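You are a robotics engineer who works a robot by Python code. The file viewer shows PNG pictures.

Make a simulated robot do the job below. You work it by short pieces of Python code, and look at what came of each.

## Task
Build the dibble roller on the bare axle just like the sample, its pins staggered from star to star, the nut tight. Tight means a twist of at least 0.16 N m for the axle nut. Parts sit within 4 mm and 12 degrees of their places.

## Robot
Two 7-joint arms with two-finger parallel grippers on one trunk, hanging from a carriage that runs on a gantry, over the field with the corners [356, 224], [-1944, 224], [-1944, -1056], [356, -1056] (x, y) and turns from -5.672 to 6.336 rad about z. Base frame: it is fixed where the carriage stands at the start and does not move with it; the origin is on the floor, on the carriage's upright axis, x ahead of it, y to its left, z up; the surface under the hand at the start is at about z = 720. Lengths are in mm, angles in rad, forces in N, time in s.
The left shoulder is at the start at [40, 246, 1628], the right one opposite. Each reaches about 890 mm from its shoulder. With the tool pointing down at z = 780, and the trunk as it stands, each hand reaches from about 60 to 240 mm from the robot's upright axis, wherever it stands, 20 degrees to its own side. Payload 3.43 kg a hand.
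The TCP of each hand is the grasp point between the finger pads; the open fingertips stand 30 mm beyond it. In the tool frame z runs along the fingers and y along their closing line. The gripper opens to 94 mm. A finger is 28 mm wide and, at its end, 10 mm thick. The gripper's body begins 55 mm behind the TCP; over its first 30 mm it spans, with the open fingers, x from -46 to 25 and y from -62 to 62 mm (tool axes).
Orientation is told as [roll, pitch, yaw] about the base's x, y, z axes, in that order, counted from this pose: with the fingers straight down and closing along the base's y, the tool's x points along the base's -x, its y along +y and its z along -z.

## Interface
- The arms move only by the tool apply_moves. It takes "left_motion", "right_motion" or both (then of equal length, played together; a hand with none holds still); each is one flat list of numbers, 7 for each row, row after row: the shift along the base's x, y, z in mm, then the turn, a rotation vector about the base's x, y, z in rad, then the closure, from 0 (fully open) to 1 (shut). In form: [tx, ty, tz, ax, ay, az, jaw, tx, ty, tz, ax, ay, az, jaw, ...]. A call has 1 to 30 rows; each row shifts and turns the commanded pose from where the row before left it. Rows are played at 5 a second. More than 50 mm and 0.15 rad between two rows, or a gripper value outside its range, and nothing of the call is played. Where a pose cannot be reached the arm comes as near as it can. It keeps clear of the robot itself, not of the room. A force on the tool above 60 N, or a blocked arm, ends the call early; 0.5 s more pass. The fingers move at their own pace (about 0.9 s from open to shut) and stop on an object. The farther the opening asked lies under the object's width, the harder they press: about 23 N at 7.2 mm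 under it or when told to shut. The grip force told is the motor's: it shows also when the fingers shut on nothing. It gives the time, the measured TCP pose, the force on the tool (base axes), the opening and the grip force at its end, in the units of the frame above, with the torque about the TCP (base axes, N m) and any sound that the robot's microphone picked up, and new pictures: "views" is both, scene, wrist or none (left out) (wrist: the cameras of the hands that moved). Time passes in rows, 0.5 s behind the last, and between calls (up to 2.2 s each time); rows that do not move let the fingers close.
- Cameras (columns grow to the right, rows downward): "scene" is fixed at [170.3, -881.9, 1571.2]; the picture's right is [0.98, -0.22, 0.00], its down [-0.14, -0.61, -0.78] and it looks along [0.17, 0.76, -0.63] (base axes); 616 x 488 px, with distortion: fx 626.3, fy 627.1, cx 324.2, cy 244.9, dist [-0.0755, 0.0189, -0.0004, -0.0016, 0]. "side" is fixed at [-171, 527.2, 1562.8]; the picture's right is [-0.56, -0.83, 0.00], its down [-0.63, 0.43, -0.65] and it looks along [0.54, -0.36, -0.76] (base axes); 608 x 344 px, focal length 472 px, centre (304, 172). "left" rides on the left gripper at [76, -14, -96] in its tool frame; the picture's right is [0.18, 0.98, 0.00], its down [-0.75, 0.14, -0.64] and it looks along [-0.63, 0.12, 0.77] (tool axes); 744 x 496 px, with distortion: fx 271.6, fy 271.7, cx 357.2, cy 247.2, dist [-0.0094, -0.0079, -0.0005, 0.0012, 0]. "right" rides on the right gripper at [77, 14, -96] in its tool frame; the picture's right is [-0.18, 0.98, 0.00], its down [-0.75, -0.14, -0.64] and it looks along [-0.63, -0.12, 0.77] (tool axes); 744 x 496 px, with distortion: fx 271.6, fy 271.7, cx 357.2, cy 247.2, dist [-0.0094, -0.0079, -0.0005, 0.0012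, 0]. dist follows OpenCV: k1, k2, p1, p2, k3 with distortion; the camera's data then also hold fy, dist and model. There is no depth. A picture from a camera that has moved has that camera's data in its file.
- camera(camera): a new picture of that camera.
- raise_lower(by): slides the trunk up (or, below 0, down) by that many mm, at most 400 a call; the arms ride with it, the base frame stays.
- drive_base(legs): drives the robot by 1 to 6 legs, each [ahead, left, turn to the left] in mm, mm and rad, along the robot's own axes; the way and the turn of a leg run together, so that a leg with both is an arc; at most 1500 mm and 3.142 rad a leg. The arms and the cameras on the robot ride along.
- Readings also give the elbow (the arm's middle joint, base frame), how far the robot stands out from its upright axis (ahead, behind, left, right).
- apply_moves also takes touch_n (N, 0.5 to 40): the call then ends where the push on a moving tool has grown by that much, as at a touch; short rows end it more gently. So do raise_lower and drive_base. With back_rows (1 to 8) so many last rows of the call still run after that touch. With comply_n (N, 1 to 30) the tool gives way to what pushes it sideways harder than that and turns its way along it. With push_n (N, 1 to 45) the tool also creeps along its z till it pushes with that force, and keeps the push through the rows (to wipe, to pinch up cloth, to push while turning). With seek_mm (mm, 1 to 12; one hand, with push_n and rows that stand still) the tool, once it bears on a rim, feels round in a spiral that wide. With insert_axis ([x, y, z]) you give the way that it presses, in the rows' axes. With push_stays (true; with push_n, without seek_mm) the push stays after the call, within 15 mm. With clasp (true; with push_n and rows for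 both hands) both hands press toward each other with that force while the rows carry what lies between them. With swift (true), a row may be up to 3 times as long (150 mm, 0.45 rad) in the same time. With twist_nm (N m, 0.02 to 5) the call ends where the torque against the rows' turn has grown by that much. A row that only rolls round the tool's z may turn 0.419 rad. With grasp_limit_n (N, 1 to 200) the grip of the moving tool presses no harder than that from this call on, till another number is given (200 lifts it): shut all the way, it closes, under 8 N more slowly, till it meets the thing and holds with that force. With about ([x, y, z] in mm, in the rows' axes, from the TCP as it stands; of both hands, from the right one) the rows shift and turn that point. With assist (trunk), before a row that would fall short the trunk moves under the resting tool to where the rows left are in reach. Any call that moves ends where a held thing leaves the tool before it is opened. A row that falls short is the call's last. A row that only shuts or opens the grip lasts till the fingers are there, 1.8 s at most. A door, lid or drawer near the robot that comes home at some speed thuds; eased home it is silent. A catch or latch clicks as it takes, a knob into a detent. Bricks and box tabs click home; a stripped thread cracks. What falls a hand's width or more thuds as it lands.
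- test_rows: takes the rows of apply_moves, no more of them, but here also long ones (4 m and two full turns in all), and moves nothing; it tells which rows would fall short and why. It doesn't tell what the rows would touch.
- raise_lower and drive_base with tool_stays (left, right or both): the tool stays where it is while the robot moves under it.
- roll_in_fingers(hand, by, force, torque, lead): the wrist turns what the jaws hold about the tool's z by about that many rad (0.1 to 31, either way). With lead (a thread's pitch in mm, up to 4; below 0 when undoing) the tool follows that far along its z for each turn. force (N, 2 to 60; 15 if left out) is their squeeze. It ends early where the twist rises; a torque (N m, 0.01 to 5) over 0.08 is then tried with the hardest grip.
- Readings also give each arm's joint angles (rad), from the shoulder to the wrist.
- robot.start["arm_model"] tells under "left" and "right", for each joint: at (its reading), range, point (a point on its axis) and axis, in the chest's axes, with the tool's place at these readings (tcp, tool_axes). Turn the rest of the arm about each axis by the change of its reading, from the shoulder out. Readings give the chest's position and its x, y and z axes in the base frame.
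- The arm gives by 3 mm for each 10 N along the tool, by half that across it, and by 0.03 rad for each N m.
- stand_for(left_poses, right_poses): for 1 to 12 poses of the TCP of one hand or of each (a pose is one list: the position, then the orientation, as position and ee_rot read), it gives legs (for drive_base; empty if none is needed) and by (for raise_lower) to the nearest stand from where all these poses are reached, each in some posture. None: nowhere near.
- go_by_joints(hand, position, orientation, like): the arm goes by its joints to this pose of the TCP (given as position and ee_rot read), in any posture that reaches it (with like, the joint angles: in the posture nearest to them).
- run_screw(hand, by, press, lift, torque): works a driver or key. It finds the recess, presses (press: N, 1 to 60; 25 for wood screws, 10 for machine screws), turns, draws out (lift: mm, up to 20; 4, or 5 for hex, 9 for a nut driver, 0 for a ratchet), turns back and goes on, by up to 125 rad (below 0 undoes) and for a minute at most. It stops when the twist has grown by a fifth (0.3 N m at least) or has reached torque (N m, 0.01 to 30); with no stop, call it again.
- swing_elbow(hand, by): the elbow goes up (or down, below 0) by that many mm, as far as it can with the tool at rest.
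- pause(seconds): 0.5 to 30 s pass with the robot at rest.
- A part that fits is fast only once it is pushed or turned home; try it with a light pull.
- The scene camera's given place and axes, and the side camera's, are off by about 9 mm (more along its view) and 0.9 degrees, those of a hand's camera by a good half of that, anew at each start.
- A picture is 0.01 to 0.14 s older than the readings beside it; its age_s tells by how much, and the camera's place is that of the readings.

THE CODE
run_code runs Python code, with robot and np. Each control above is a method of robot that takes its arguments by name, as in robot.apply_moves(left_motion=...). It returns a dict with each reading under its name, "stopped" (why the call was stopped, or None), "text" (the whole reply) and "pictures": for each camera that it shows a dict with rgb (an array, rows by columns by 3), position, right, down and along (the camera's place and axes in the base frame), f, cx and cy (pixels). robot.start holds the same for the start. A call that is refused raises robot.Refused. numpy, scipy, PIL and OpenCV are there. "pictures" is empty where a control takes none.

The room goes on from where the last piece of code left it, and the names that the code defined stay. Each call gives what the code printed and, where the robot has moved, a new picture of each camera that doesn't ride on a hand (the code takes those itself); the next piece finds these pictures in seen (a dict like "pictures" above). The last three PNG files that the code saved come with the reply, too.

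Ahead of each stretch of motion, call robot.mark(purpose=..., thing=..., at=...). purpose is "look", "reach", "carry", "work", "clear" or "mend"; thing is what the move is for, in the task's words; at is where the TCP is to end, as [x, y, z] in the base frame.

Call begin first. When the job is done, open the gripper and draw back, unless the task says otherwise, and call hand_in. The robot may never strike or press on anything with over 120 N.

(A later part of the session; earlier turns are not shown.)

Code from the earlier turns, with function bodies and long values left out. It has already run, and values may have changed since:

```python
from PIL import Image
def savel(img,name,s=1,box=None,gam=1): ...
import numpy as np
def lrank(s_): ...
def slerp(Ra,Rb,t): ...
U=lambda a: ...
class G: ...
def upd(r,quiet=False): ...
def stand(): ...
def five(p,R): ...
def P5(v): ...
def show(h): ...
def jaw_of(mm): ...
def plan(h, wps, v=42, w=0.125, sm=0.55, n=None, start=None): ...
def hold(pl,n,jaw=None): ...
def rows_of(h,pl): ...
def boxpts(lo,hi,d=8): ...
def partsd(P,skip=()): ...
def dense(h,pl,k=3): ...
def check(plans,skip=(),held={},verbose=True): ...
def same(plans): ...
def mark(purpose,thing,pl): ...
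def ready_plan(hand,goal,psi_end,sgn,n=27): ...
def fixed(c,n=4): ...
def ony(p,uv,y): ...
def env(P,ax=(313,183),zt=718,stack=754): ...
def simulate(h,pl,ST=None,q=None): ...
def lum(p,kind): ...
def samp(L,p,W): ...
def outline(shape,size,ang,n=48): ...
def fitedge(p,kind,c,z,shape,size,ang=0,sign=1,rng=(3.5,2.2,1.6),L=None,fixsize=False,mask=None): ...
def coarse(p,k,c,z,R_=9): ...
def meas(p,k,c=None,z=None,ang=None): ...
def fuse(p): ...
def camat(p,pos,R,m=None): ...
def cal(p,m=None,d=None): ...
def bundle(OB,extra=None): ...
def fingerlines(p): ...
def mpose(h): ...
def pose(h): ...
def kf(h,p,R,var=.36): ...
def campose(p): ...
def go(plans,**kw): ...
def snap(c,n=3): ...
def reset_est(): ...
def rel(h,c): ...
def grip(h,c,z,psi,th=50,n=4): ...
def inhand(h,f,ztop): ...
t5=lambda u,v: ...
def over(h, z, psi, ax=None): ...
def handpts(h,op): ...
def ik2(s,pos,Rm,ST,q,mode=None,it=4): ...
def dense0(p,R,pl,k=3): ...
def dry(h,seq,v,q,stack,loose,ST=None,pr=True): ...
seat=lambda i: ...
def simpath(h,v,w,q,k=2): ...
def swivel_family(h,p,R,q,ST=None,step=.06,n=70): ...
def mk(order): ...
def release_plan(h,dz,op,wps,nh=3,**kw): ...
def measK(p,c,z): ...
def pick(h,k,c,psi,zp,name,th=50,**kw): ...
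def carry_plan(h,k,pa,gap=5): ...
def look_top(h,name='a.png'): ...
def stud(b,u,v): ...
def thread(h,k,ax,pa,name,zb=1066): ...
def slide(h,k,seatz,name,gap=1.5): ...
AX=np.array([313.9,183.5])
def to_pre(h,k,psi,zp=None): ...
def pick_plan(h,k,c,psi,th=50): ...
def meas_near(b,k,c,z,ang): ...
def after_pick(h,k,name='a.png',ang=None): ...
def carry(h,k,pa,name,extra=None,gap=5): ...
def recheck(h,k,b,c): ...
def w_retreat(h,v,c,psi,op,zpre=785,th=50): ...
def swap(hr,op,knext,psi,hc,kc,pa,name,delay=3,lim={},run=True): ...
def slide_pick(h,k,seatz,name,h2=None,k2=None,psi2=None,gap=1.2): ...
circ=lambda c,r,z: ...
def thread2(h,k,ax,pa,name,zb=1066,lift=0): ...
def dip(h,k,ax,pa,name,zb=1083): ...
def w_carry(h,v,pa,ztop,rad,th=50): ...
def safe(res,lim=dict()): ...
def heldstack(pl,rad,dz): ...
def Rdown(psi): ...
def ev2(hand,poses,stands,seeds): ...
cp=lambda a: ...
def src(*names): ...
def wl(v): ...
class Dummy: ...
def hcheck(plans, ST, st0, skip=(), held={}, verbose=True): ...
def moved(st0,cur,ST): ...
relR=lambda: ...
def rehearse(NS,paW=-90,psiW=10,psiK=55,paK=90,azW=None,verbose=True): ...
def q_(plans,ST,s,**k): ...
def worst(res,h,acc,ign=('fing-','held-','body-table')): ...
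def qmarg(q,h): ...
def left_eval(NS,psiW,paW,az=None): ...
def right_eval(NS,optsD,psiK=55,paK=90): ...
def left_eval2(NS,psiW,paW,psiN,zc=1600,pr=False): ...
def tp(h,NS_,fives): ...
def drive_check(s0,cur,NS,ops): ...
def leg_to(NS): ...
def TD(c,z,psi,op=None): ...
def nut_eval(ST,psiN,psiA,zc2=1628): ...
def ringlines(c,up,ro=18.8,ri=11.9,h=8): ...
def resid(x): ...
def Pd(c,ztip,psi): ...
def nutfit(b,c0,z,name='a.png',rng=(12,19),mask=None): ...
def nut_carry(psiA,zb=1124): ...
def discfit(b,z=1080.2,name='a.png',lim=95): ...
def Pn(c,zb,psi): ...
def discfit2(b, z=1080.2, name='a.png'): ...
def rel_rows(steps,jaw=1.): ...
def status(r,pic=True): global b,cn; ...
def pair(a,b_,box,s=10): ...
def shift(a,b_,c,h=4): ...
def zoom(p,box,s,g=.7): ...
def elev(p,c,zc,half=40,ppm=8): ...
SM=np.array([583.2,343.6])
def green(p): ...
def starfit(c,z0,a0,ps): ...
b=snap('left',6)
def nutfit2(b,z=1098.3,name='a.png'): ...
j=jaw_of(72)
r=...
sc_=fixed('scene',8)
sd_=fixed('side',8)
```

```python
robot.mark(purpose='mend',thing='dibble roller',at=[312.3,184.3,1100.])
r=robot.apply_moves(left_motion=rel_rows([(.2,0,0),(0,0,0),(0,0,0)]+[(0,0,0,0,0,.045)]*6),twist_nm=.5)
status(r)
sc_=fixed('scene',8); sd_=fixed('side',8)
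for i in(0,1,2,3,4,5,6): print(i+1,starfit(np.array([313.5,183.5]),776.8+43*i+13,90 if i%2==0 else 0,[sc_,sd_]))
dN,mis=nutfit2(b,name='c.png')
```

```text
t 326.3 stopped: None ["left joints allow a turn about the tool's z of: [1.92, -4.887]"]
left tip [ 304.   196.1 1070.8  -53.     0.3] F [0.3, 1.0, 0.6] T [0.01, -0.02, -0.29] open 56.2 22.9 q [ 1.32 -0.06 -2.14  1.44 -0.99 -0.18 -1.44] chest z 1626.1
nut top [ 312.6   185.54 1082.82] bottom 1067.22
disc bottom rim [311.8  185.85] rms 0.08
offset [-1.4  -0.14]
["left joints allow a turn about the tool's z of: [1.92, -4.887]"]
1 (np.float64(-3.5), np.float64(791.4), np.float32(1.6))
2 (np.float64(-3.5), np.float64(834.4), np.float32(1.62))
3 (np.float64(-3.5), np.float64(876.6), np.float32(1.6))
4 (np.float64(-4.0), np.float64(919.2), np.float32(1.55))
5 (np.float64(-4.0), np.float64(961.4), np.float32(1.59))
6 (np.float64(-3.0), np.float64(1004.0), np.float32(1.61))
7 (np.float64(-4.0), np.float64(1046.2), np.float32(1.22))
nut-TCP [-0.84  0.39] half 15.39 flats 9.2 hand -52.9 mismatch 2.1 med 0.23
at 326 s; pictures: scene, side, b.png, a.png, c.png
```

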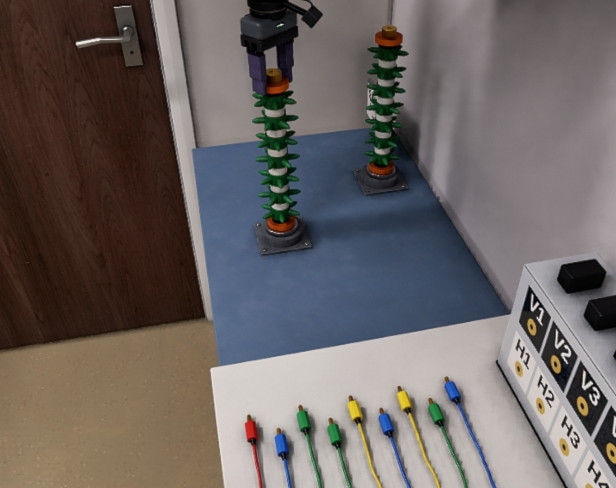

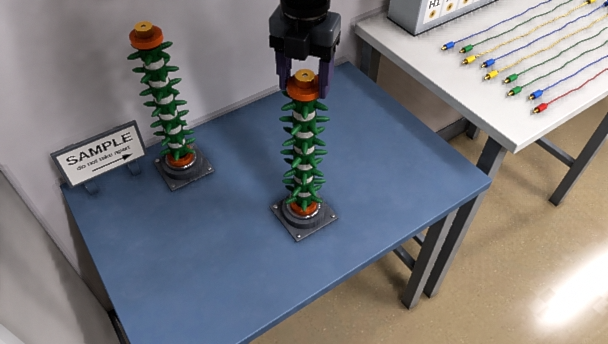

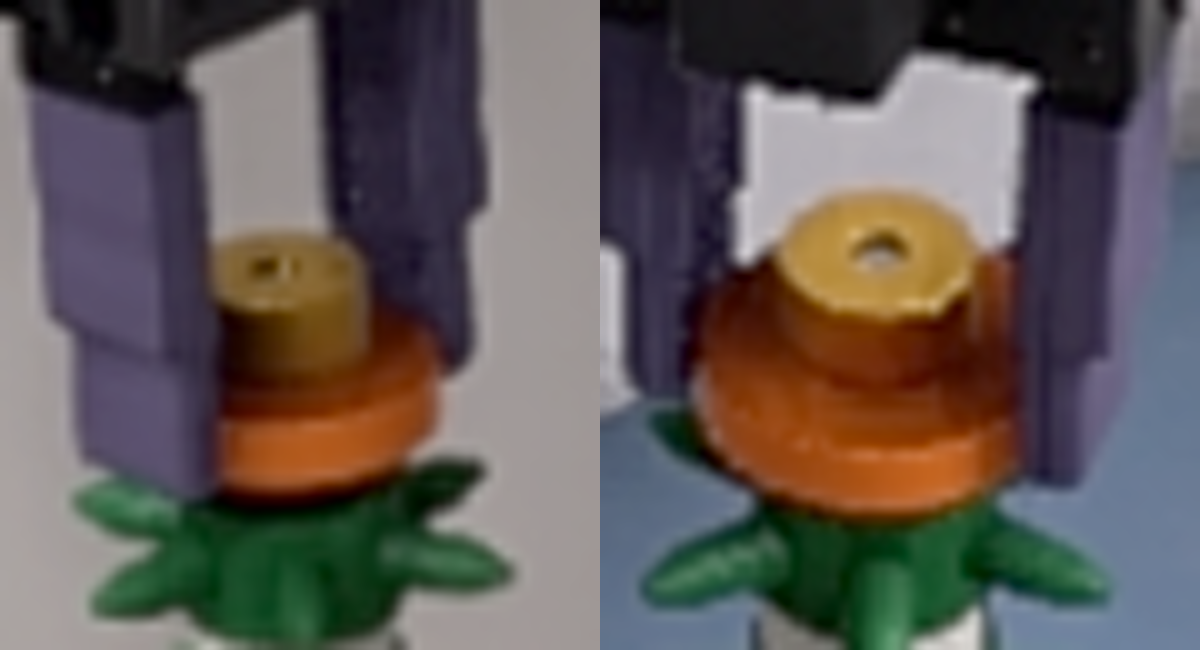

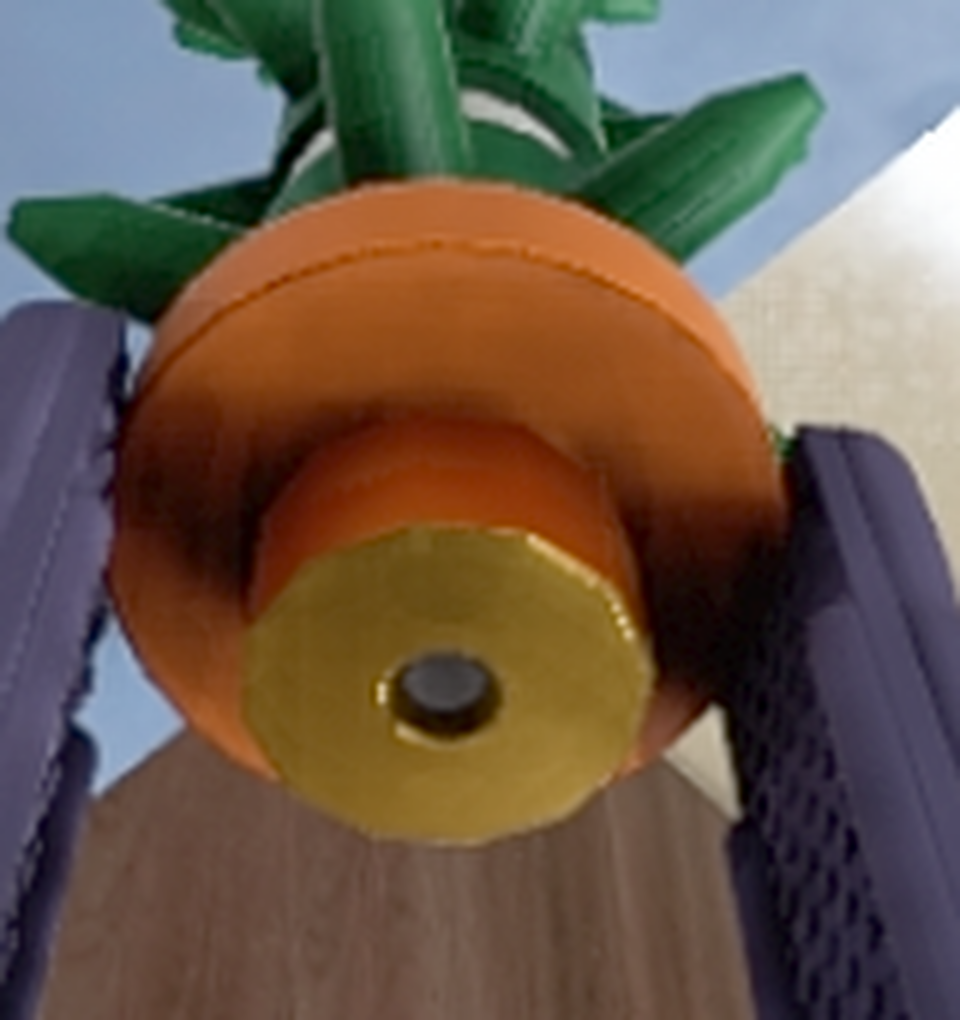

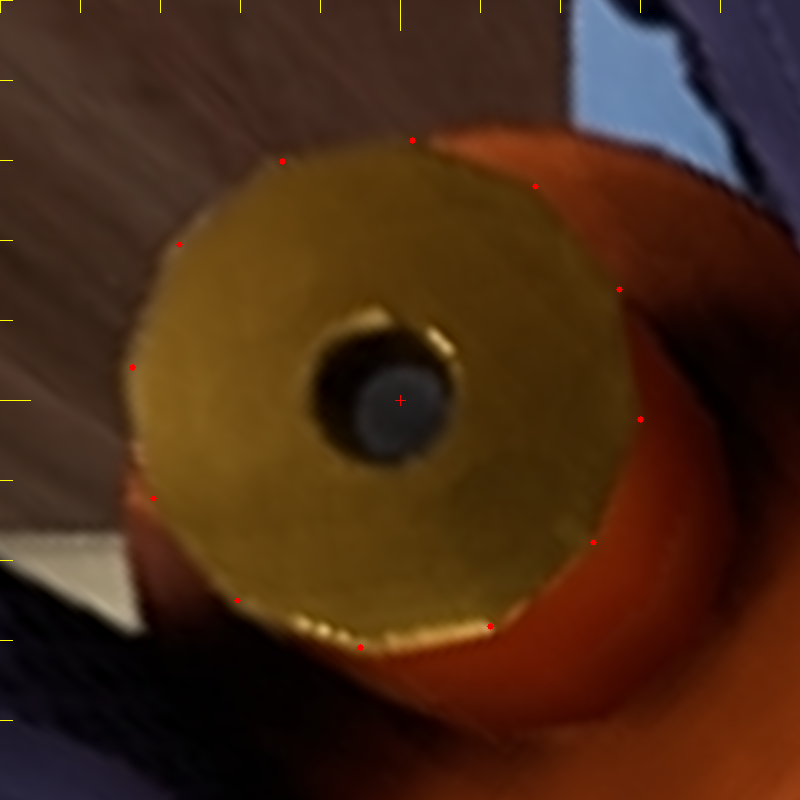

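```python
j=jaw_of(78)
steps=[(0,0,0),(0,0,0),(0,0,6),(0,0,22),(-3,8,32),(-10,30,24),(-14,40,10),(-8,26,4)]
p=np.array(r['left_position'])+np.sum(steps,0)
print(robot.test_rows(left_motion=rel_rows(steps,j))['text'])
robot.mark(purpose='clear',thing='dibble roller',at=[float(x) for x in p])
r=robot.apply_moves(left_motion=rel_rows(steps,j)); upd(r); reset_est(); print(r['stopped']); show('left'); show('right')
sc_=fixed('scene',12); sd_=fixed('side',12)
for i in range(7):
    z0=776.8+43*i+13; a0=90 if i%2==0 else 0
    print(i+1,'mine',starfit(np.array([313.7,183.5]),z0,a0,[sc_,sd_]),'sample',starfit(SM,z0,a0,[sc_,sd_]))
A=zoom(sc_,(240,55,320,260),6); B=zoom(sc_,(350,15,420,200),6.65); n=min(A.shape[0],B.shape[0]); Image.fromarray(np.hstack([A[:n],B[:n]])).save('a.png')
Image.fromarray(np.vstack([np.hstack([elev(p_,AX,1082,35),elev(p_,SM,1082,35)]) for p_ in(sc_,sd_)])).save('b.png')
savel(snap('left',4)['rgb'],'c.png',1.5,None,.7)
```

```text
every row is in reach
t 328.7 stopped: None ["left joints allow a turn about the tool's z of: [1.745, -4.538]"]
None
left tip [ 272.   297.5 1167.9  -52.5    0.5] F [-0.4, -0.4, 0.0] T [-0.01, -0.01, 0.0] open 78.1 0.1 q [ 1.54  0.3  -2.07  1.86 -1.08 -0.17 -1.42] chest z 1626.1
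right tip [ 436.9    4.3 1366.4   85.1   45. ] F [-0.4, -0.3, 1.1] T [0.0, 0.03, 0.02] open 75.8 0.1 q [ 1.48  1.62 -1.63  2.35 -0.71  0.14 -1.86] chest z 1626.1
1 mine (np.float64(-3.5), np.float64(791.4), np.float32(1.58)) sample (np.float64(-0.5), np.float64(792.6), np.float32(1.62))
2 mine (np.float64(-3.5), np.float64(834.4), np.float32(1.6)) sample (np.float64(0.0), np.float64(835.2), np.float32(1.64))
3 mine (np.float64(-3.0), np.float64(876.6), np.float32(1.59)) sample (np.float64(-1.0), np.float64(877.8), np.float32(1.6))
4 mine (np.float64(-3.5), np.float64(919.2), np.float32(1.54)) sample (np.float64(0.0), np.float64(920.4), np.float32(1.63))
5 mine (np.float64(-4.0), np.float64(961.4), np.float32(1.58)) sample (np.float64(0.0), np.float64(962.6), np.float32(1.57))
6 mine (np.float64(-3.0), np.float64(1004.0), np.float32(1.6)) sample (np.float64(0.0), np.float64(1005.2), np.float32(1.63))
7 mine (np.float64(-4.0), np.float64(1046.2), np.float32(1.3)) sample (np.float64(-0.5), np.float64(1047.4), np.float32(1.25))
elev 24.8
elev 20.9
elev 39.1
elev 31.9
at 329 s; pictures: scene, side, a.png, b.png, c.png
```

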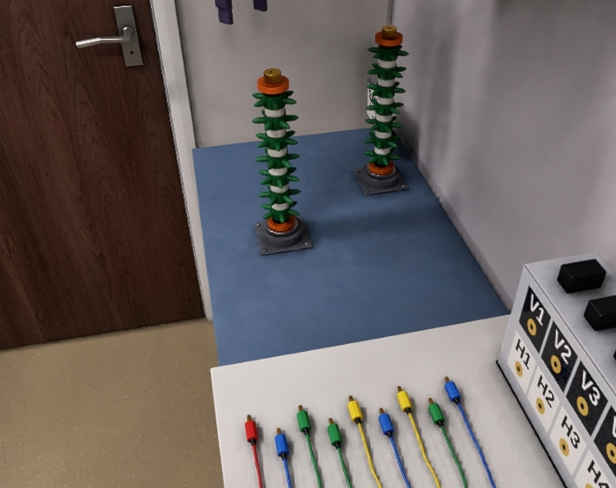

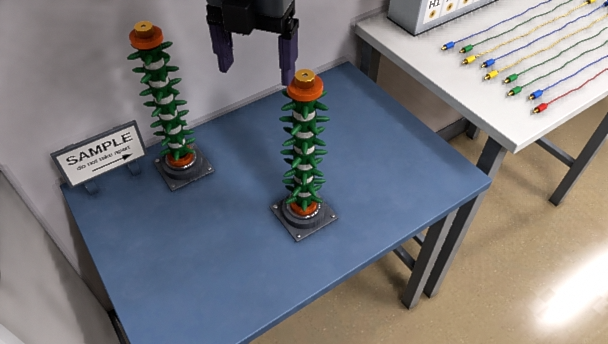

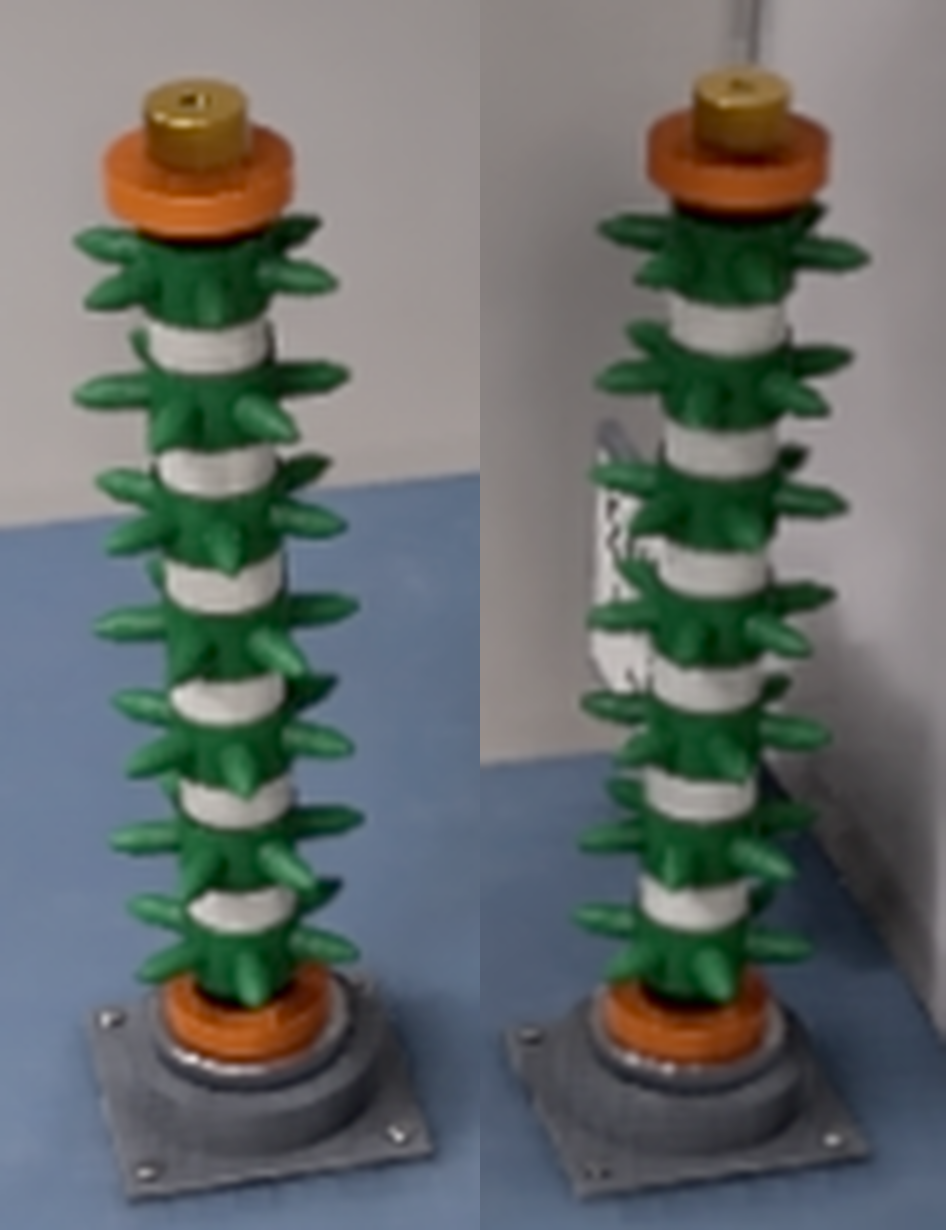

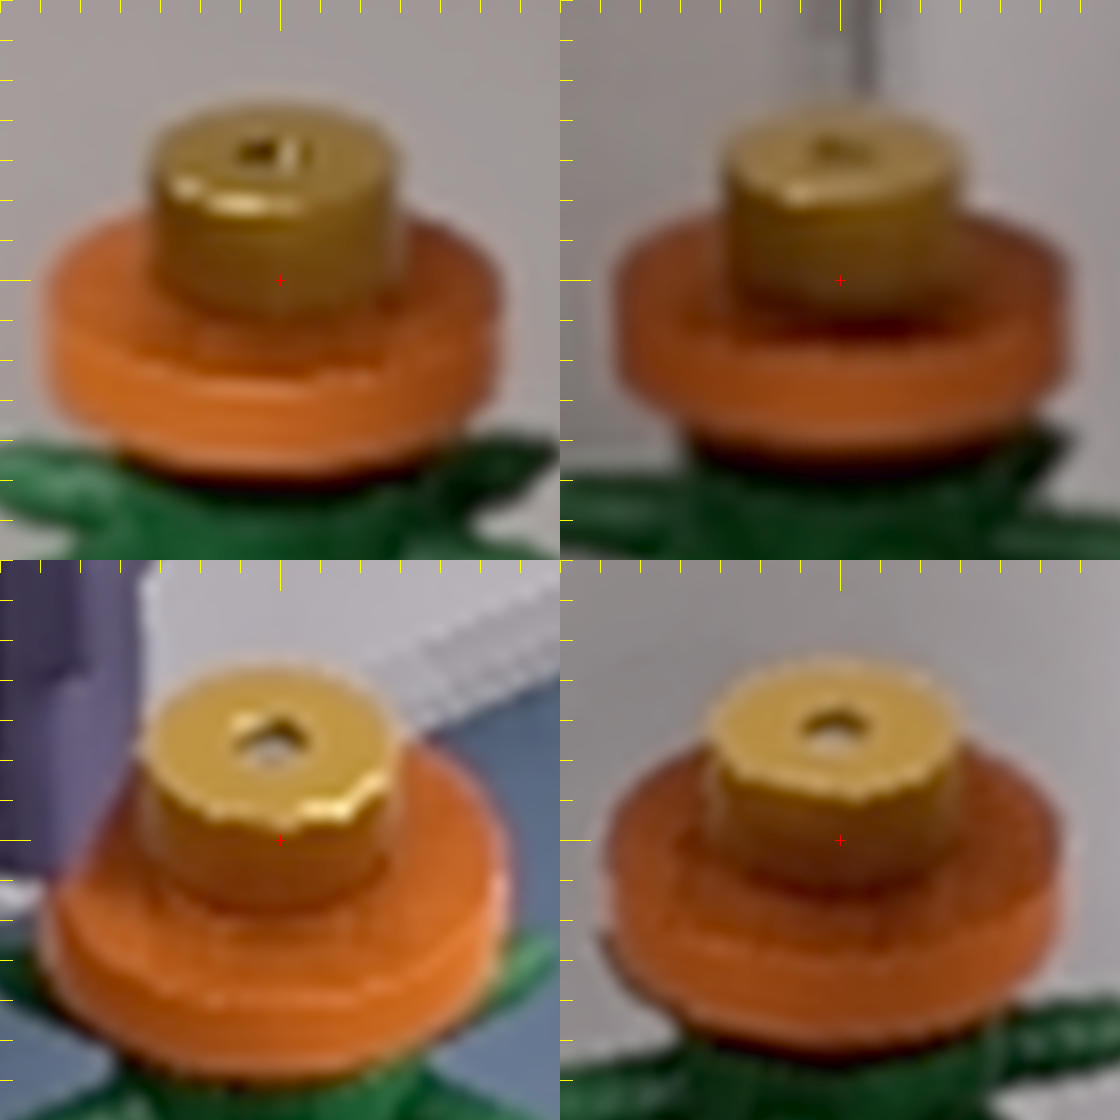

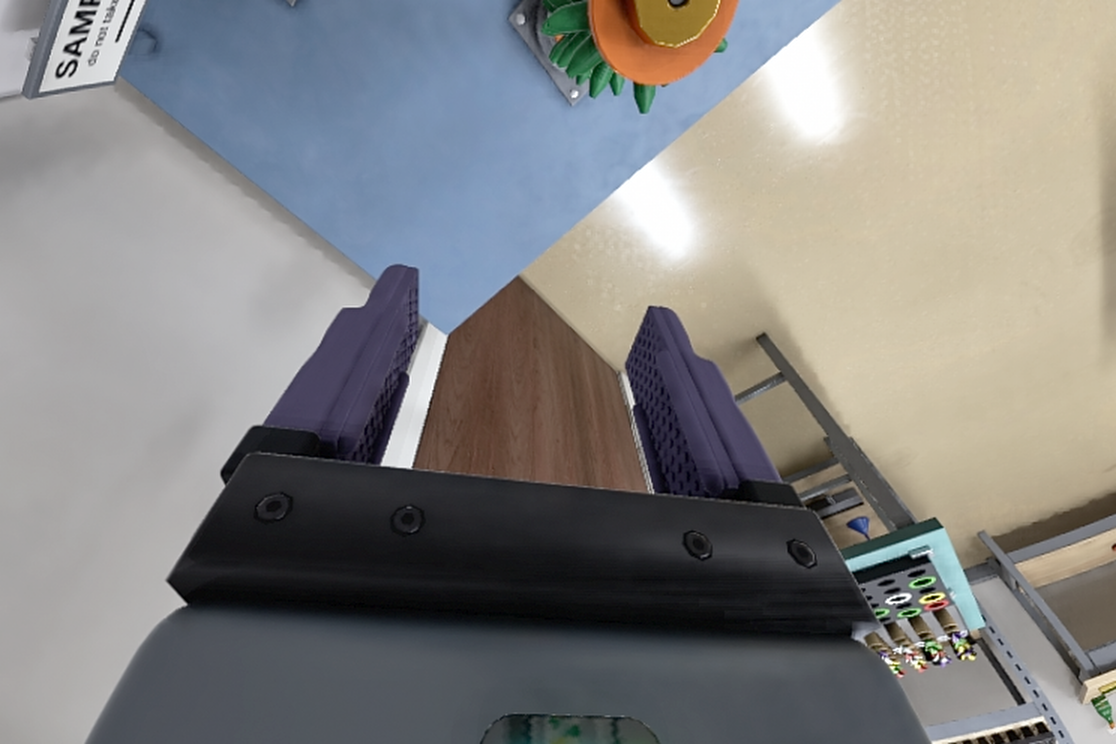

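Request:
hand_in()

```text
Handed in.
```

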